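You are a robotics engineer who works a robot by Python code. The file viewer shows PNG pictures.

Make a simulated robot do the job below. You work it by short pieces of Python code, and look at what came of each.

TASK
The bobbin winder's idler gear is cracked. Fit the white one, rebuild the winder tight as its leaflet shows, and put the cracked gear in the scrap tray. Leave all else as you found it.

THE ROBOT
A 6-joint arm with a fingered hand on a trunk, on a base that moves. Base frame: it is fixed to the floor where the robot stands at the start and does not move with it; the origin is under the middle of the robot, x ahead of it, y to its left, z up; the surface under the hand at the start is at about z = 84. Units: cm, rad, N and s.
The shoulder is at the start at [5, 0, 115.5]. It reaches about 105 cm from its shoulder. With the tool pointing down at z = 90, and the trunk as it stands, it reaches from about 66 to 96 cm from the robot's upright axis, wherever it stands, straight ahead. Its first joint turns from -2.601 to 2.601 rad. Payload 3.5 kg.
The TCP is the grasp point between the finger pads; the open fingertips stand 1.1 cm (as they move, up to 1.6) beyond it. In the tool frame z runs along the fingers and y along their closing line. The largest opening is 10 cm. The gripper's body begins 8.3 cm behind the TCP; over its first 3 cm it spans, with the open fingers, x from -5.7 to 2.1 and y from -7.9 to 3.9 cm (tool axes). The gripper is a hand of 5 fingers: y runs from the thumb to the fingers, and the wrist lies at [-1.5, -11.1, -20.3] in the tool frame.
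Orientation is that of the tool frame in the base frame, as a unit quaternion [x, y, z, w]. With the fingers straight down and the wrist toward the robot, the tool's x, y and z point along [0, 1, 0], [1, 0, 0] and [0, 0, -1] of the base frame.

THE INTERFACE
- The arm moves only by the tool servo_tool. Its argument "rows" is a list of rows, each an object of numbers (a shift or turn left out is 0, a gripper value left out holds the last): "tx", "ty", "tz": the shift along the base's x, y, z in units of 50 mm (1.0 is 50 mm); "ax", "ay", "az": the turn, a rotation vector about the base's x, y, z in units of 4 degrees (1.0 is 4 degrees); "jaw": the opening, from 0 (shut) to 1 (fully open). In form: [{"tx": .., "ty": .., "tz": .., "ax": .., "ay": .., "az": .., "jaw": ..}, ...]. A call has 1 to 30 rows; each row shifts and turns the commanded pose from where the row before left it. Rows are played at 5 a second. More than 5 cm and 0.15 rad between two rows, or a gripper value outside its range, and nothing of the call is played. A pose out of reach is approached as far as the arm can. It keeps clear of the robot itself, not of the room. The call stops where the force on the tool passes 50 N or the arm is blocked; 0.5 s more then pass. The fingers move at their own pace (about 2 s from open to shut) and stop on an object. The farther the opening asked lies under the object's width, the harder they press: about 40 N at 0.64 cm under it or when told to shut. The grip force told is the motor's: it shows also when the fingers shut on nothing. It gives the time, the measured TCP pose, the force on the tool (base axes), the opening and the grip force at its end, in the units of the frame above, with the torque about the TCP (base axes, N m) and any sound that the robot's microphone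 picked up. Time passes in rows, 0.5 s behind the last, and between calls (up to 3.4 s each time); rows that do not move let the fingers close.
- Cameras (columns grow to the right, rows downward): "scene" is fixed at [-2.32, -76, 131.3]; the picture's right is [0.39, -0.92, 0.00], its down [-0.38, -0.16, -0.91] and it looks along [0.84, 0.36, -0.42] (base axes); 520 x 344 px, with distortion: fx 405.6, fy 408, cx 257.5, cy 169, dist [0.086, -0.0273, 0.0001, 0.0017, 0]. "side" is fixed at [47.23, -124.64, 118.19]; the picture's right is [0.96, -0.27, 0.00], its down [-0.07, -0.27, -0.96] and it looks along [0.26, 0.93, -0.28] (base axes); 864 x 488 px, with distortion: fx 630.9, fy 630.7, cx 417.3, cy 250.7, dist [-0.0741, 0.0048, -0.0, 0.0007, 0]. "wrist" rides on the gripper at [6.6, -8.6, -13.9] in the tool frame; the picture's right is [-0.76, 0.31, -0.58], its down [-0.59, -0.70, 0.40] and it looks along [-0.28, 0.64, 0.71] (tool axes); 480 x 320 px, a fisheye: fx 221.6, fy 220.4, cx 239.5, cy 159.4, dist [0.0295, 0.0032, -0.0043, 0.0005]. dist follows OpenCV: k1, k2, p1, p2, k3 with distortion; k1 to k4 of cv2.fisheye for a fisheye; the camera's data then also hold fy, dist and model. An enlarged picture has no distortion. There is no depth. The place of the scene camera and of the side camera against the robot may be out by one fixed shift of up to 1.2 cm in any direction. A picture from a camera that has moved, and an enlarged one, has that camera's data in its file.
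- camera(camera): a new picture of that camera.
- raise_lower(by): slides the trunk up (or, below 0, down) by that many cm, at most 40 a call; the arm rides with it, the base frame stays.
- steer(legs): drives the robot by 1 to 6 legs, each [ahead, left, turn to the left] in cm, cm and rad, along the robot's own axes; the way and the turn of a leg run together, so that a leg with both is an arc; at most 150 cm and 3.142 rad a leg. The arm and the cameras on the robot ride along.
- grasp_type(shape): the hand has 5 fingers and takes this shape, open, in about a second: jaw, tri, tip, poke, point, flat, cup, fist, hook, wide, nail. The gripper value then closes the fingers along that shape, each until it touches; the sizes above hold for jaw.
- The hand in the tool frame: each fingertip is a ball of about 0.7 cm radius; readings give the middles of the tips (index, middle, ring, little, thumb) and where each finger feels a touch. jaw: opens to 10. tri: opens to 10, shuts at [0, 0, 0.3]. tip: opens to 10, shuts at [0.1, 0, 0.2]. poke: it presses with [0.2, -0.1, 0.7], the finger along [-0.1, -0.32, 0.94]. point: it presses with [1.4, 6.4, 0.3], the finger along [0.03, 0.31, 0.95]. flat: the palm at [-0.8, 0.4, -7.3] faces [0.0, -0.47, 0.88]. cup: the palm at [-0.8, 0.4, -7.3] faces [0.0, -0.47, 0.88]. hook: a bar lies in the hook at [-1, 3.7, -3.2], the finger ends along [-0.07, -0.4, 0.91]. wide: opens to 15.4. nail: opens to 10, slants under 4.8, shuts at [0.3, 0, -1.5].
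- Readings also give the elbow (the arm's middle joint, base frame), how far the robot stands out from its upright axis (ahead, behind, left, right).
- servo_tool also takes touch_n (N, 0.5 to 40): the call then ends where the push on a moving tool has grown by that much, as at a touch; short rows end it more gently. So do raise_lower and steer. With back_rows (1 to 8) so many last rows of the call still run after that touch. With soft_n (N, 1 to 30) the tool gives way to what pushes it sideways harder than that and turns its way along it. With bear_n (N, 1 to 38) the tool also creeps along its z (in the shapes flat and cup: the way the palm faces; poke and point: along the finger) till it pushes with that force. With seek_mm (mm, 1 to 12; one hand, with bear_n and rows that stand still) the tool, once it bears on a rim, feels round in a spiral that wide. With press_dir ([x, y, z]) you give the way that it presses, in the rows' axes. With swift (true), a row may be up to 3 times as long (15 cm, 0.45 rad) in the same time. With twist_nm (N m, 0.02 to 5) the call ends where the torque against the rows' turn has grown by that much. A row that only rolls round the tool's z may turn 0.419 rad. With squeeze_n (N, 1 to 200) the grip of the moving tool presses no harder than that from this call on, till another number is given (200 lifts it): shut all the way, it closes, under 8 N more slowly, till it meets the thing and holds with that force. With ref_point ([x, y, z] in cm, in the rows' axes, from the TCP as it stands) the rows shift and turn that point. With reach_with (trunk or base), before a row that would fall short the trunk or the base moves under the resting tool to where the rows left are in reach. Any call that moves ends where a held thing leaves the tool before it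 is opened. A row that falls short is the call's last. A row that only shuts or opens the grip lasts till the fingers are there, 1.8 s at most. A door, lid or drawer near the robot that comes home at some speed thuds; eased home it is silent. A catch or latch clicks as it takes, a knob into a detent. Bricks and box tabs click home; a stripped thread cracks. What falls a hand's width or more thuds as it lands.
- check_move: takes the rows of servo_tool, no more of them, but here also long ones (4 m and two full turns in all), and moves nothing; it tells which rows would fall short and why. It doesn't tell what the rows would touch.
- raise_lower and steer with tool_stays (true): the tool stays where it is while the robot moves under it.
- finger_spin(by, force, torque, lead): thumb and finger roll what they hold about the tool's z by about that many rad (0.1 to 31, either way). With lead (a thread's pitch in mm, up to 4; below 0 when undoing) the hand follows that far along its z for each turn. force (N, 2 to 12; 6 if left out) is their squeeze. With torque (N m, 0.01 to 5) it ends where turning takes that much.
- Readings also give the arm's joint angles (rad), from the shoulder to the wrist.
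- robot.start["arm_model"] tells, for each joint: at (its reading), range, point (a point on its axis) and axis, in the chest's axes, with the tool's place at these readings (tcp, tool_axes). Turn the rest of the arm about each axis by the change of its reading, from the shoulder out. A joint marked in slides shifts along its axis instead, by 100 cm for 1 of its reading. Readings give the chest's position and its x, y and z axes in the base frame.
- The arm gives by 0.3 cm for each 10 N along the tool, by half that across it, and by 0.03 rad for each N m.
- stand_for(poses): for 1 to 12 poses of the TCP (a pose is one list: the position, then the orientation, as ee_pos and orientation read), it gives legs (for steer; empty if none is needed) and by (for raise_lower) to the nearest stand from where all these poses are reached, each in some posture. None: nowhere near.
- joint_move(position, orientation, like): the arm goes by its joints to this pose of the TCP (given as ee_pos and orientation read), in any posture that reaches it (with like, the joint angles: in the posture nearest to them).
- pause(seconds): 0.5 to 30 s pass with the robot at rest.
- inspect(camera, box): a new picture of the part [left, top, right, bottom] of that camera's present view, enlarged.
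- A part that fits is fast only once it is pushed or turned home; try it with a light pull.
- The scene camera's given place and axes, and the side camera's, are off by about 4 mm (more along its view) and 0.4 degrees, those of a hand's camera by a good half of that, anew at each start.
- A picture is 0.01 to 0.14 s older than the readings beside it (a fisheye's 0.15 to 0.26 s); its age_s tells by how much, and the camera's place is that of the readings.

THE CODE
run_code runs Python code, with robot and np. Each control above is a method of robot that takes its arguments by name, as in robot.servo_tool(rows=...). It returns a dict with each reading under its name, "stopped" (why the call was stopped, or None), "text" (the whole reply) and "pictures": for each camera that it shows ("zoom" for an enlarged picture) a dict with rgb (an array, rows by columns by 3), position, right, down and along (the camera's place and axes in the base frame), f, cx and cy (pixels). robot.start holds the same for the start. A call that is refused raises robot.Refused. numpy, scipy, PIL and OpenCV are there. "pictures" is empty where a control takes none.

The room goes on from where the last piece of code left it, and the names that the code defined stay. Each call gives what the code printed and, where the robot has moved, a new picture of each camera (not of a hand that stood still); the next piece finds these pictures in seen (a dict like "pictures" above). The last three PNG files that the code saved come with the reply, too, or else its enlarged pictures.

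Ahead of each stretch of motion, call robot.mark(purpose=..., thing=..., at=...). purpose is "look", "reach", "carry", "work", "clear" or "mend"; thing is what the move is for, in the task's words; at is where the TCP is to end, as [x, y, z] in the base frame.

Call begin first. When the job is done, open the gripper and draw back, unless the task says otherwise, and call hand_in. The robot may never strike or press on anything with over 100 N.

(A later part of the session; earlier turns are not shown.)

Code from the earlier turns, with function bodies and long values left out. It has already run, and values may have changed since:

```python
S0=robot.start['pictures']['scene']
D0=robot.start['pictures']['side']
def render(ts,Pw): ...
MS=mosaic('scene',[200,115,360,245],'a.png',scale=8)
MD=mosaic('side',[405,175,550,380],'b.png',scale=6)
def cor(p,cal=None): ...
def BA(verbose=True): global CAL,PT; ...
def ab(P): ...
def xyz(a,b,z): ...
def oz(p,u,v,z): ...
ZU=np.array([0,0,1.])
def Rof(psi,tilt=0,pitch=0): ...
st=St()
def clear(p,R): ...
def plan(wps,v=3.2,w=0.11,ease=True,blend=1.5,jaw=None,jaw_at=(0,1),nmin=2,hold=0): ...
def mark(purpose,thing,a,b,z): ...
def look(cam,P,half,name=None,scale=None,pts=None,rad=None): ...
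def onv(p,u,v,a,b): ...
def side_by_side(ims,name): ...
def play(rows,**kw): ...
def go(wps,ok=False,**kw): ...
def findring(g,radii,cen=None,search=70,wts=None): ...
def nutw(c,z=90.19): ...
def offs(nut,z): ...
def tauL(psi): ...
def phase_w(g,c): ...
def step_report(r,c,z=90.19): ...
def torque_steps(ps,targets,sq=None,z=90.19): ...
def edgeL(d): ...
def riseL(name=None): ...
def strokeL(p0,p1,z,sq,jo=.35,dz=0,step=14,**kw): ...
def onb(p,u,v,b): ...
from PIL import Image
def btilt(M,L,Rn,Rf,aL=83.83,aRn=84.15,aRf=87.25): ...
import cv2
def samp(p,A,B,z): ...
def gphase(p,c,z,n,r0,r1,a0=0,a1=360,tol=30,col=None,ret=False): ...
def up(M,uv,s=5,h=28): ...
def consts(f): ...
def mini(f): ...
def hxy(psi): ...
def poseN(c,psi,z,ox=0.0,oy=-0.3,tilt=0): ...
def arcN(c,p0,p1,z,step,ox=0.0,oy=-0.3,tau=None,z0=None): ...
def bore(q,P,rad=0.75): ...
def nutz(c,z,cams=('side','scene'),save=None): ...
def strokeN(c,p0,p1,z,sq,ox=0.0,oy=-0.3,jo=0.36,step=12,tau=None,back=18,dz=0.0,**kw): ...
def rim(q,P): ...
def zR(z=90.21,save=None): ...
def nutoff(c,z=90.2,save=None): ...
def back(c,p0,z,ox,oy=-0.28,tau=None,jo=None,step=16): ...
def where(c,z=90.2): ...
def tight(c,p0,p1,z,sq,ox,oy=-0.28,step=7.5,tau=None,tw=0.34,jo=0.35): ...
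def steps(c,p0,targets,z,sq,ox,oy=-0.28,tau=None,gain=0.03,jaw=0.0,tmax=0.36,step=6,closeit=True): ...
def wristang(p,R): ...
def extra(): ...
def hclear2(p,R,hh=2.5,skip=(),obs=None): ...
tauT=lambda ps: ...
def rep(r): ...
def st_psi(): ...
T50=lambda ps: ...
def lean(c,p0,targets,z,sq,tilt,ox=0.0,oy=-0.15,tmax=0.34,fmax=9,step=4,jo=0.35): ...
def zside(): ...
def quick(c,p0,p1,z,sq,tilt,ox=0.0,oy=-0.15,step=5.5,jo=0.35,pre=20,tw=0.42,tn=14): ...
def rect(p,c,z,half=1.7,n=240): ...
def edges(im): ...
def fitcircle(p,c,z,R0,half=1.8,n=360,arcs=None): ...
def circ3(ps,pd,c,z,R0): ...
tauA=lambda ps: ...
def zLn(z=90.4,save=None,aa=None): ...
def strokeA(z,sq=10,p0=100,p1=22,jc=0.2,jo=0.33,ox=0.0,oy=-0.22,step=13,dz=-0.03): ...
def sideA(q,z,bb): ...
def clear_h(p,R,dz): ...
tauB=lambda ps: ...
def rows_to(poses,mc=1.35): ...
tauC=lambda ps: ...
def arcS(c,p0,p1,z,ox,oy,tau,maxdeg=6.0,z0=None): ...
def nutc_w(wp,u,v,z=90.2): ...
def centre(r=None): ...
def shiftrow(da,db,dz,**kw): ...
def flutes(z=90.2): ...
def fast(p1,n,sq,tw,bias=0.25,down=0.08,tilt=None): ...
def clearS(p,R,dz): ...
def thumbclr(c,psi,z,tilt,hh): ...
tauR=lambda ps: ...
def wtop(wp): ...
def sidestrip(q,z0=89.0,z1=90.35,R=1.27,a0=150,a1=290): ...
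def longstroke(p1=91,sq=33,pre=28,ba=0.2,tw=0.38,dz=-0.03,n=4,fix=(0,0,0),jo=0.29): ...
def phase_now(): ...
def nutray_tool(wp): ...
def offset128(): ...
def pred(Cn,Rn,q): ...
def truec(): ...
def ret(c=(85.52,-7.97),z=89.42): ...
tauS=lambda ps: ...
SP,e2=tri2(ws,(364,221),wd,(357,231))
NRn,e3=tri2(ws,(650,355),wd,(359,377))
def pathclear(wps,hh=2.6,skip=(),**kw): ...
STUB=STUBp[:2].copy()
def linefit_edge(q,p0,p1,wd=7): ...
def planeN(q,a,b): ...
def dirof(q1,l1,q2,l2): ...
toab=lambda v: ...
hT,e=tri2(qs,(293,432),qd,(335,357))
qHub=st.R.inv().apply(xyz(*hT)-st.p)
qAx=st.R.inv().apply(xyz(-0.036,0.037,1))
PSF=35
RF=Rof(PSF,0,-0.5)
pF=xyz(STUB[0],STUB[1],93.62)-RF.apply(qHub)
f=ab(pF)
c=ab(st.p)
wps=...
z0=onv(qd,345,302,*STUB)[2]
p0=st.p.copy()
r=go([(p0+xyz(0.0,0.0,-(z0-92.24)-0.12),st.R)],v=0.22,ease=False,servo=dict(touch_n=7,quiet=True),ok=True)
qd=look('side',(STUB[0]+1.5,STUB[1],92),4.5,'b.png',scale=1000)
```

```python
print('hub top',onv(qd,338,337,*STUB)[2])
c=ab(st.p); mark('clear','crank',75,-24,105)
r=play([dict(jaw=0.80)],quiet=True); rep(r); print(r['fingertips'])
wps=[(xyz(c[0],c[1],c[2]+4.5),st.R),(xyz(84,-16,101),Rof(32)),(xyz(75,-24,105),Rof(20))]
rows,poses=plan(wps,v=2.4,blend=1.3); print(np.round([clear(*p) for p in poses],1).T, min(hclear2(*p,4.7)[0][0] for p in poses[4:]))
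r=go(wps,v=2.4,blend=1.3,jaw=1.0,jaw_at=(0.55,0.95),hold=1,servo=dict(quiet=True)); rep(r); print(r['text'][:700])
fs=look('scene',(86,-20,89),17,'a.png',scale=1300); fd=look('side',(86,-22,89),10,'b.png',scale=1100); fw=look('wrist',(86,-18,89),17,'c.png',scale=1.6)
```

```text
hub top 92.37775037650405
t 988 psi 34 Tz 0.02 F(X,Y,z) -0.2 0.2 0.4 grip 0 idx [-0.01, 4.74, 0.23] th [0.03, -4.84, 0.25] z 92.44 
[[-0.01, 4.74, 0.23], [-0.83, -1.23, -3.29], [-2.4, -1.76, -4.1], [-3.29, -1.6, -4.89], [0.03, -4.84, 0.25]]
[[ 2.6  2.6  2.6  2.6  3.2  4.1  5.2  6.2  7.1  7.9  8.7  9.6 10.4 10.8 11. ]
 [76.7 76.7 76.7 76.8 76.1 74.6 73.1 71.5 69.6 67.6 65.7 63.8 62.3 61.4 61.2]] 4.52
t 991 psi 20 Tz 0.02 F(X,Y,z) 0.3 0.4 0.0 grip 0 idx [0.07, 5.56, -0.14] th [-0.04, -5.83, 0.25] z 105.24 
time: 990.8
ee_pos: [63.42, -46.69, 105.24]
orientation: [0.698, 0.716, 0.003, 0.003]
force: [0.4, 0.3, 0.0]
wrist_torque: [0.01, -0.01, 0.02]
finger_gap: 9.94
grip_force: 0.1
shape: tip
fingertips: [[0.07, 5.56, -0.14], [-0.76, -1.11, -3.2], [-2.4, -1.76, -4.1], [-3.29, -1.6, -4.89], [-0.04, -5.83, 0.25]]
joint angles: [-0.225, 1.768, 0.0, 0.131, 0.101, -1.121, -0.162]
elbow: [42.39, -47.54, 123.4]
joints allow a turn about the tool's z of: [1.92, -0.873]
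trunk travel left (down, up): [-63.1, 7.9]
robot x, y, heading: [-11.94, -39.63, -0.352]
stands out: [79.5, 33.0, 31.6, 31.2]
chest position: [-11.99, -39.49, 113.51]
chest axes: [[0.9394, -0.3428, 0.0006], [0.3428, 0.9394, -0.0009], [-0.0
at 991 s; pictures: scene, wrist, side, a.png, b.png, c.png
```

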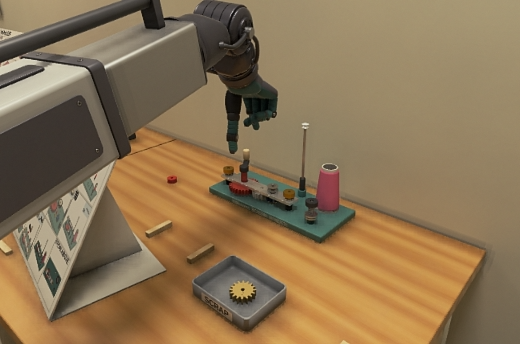

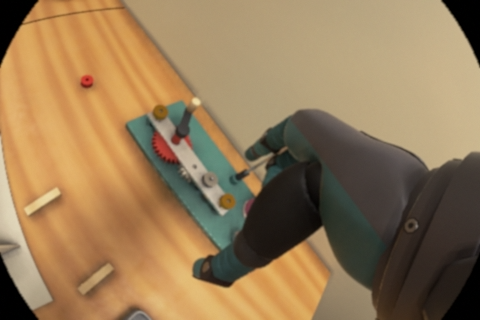

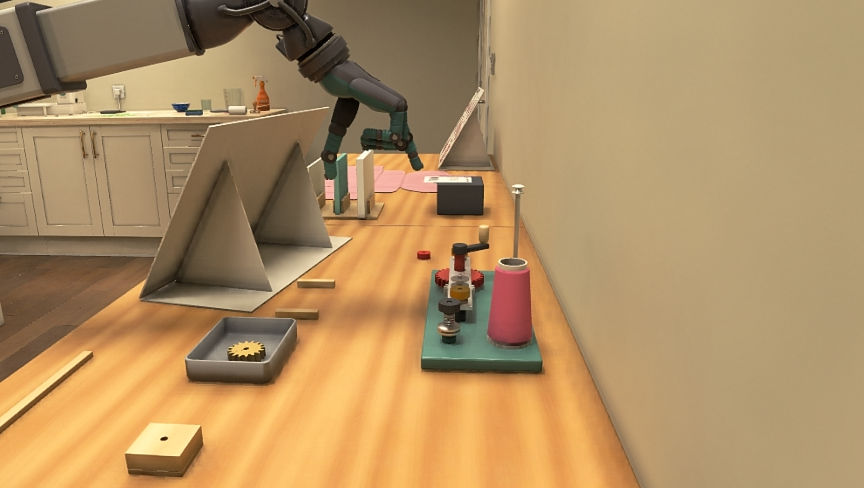

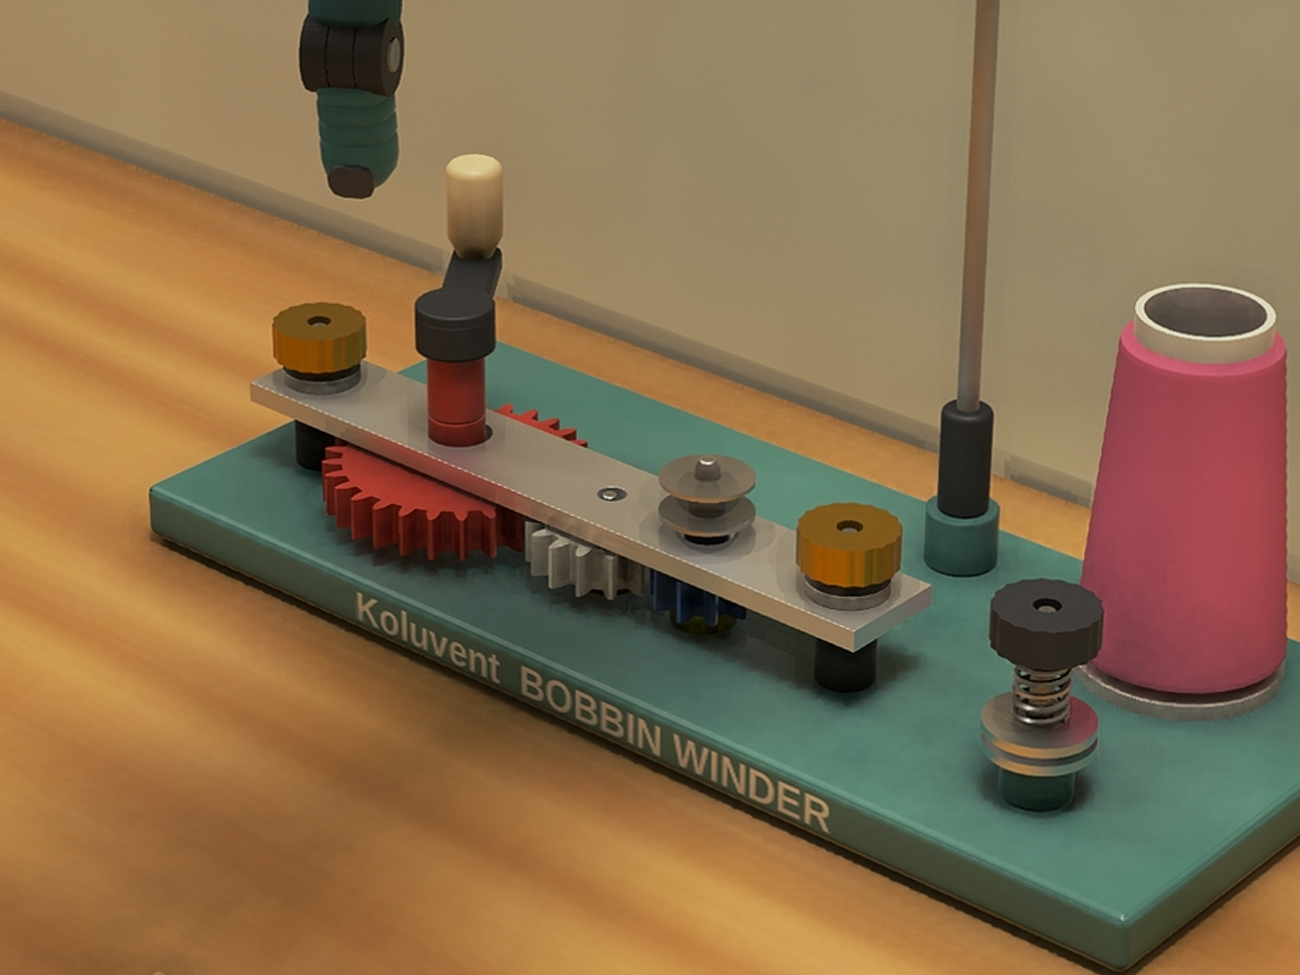

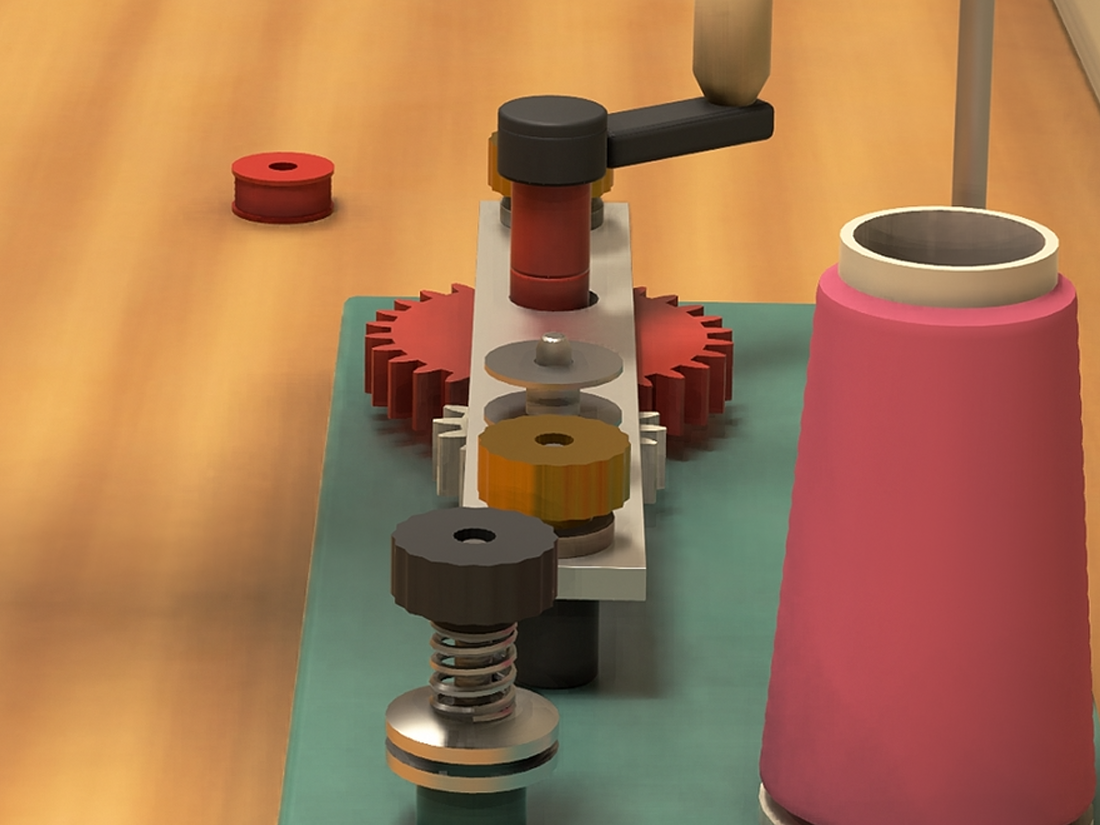

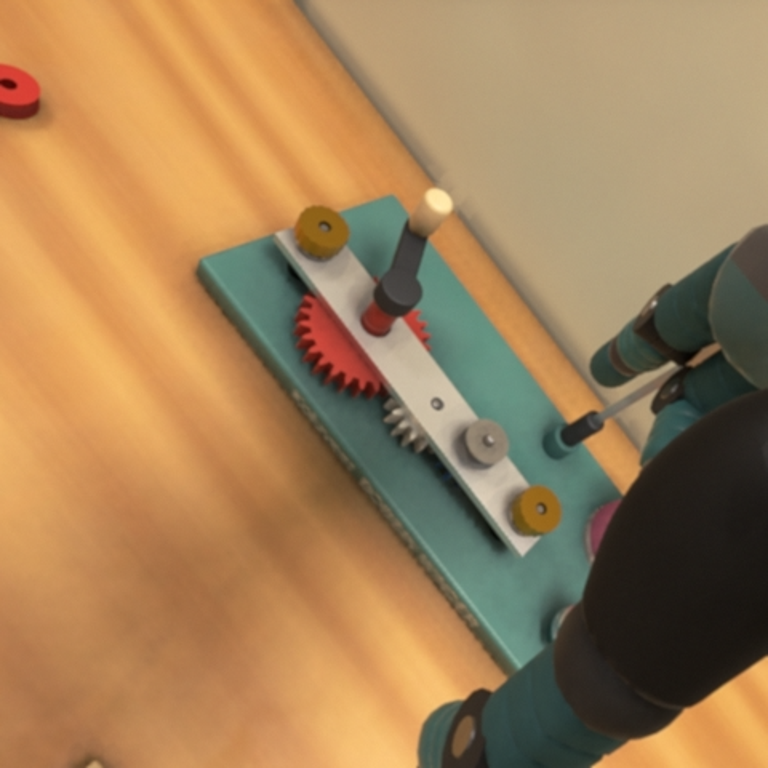

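```python
def vcut(q,a,b,z0,z1,half,k=130):
    """upright cut facing the camera through (a,b)"""
    P=xyz(a,b,0); v=P-np.array(q['position']); v[2]=0; v/=np.linalg.norm(v); rt=np.cross(v,ZU)
    S_,Z_=np.meshgrid(np.linspace(-half,half,int(2*half*k)),np.linspace(z1,z0,int((z1-z0)*k)))
    return np.asarray(render([cor(q)],P+S_[...,None]*rt+Z_[...,None]*ZU)).astype(np.uint8)
o={k:ab(PT[k]) for k in ('hub','spindle','nutL','nutR')}; print(o)
ns=look('scene',(*STUB,90.7),4); nd=look('side',(*STUB,90.7),4)
ims=[vcut(MS,*o['hub'][:2],87.5,93.2,1.6),vcut(ns,STUB[0]-0.05,STUB[1],87.5,93.2,1.6),vcut(MD,*o['hub'][:2],87.5,93.2,1.6),vcut(nd,STUB[0]-0.05,STUB[1],87.5,93.2,1.6)]
side_by_side(ims,'a.png')
bs=look('scene',(SP[0],SP[1],89.5),3); ls=look('scene',(86.08,-7.75,89.5),3); rs=look('scene',(NRn[0],NRn[1],89.5),3)
ims=[vcut(MS,*o['spindle'][:2],87.6,91,1.5,90),vcut(bs,SP[0],SP[1],87.6,91,1.5,90),vcut(MS,*o['nutL'][:2],87.6,91,1.5,90),vcut(ls,86.08,-7.7,87.6,91,1.5,90),vcut(MS,*o['nutR'][:2],87.6,91,1.5,90),vcut(rs,NRn[0],NRn[1],87.6,91,1.5,90)]
side_by_side(ims,'b.png')
```

```text
{'hub': array([ 85.808, -12.585,  92.212]), 'spindle': array([ 85.718, -21.493,  90.536]), 'nutL': array([85.744, -7.35 , 90.177]), 'nutR': array([ 85.709, -26.183,  90.178])}
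at 991 s; pictures: a.png, b.png
```

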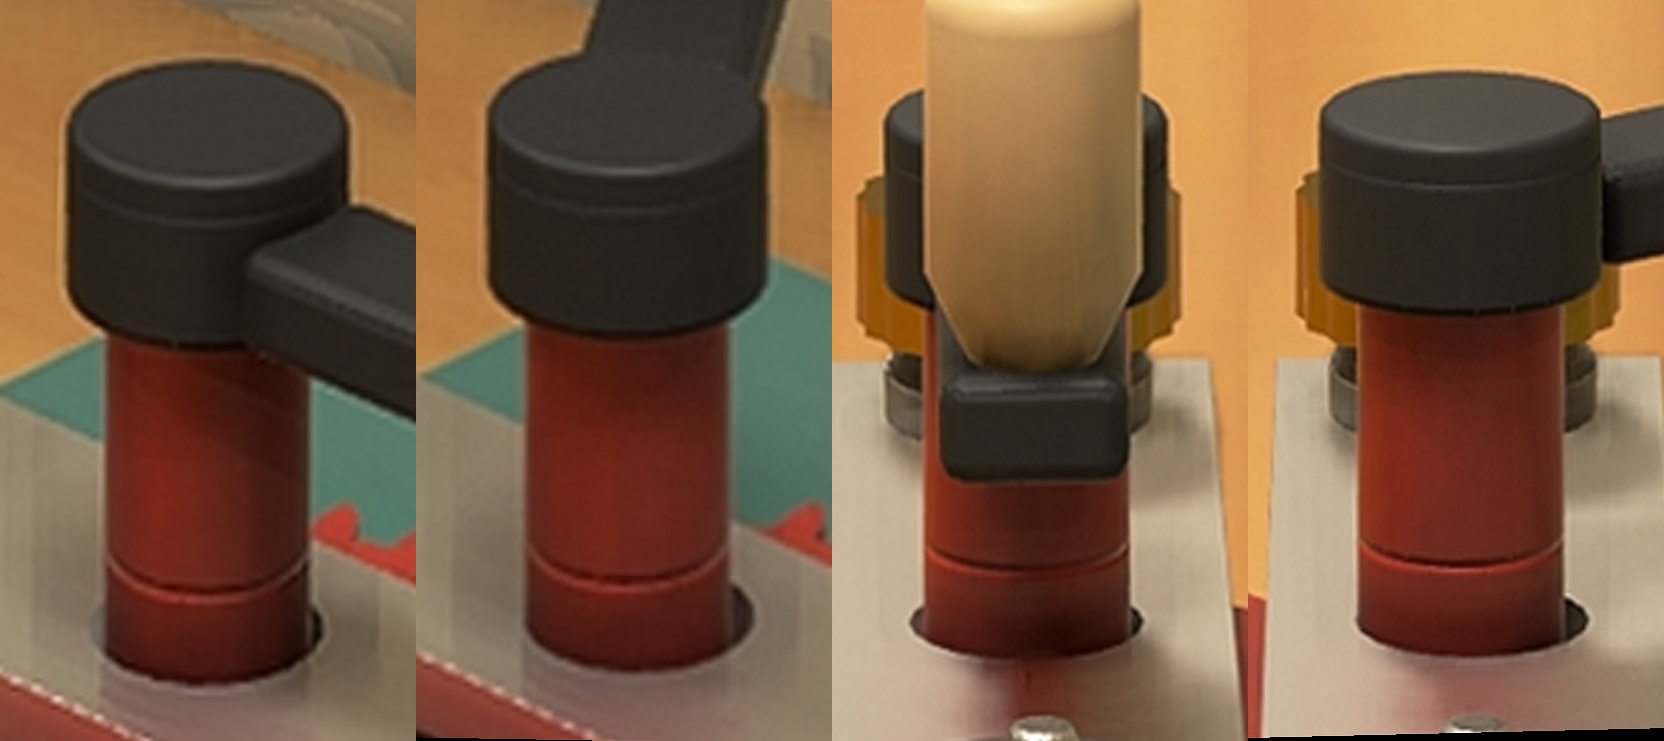

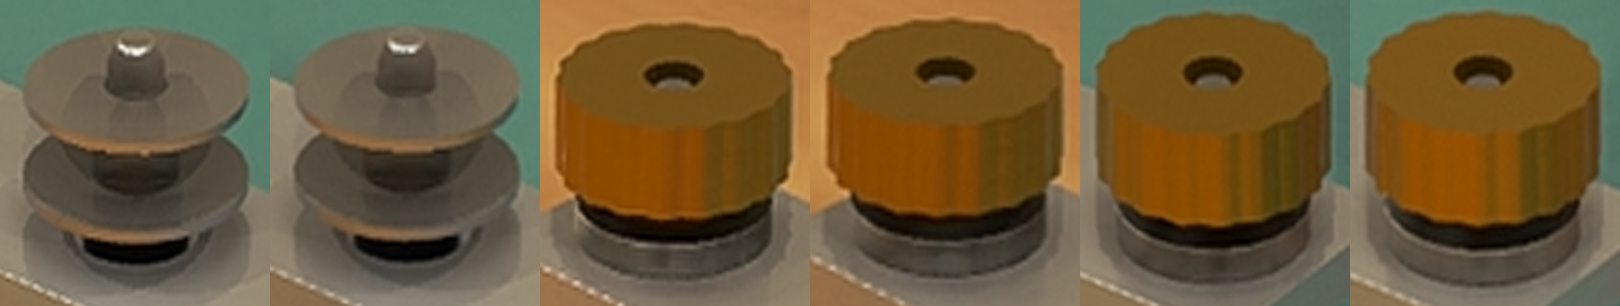

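```python
s=robot.camera(camera='scene')['pictures']['scene']; d=robot.camera(camera='side')['pictures']['side']
Image.fromarray(np.vstack([np.asarray(D0['rgb']),np.asarray(d['rgb'])]).astype(np.uint8)).save('a.png')
side_by_side([cv2.resize(np.asarray(x['rgb']).astype(np.uint8),None,fx=1.5,fy=1.5) for x in (S0,s)],'b.png')
tr=oz(s,242,293,85); look('scene',(tr[0],tr[1],85),8,'c.png')
print('winder shift: left nut',np.round(np.array([86.08,-7.7])-o['nutL'][:2],2),'right nut',np.round(NRn[:2]-o['nutR'][:2],2))
```

```text
winder shift: left nut [ 0.34 -0.35] right nut [ 0.24 -0.31]
at 991 s; pictures: a.png, b.png, c.png
```

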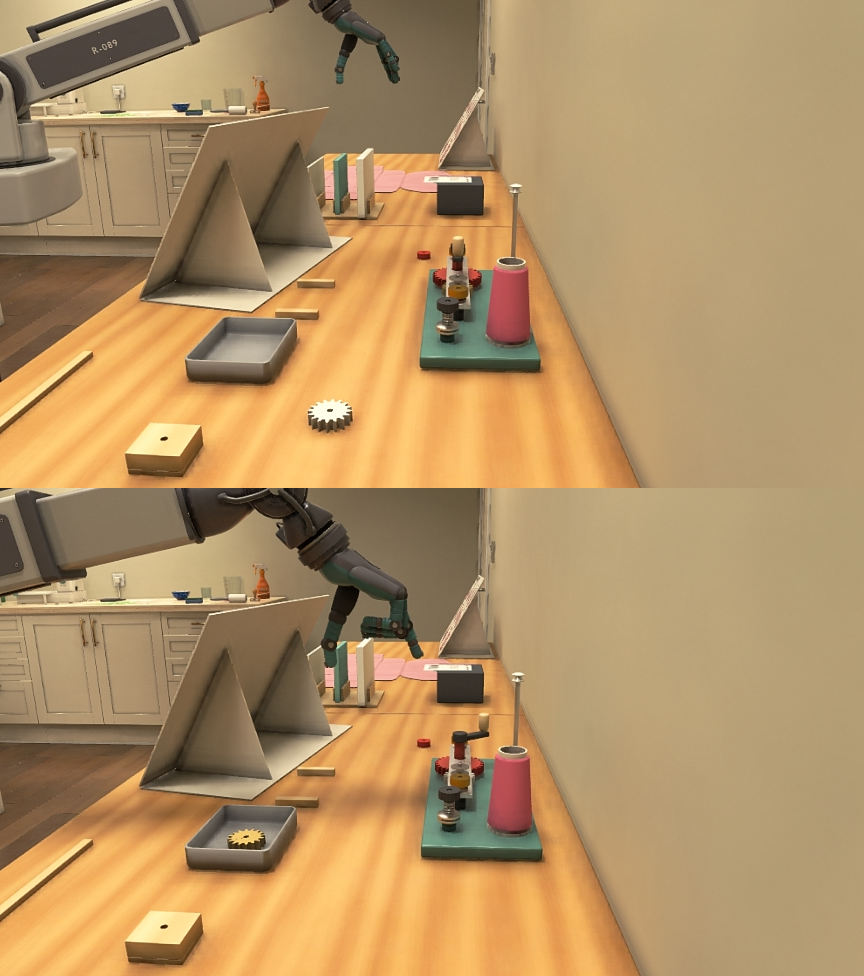

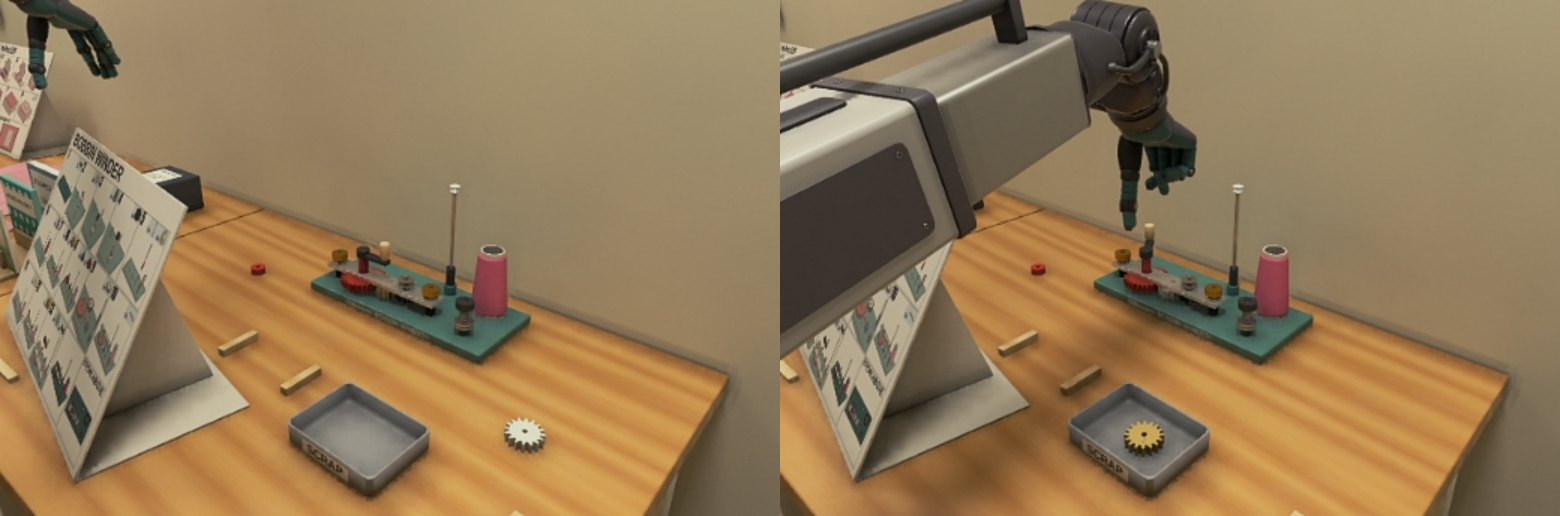

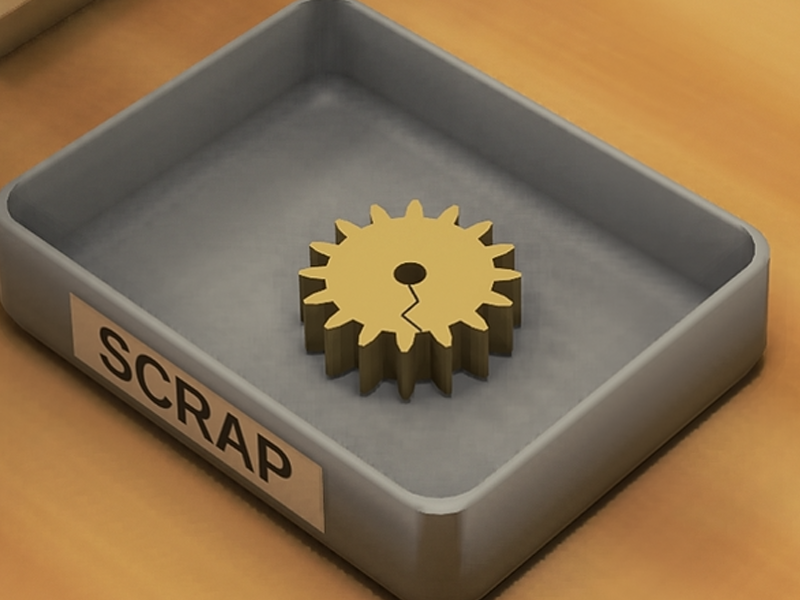

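Request:
hand_in()

```text
Handed in.
```

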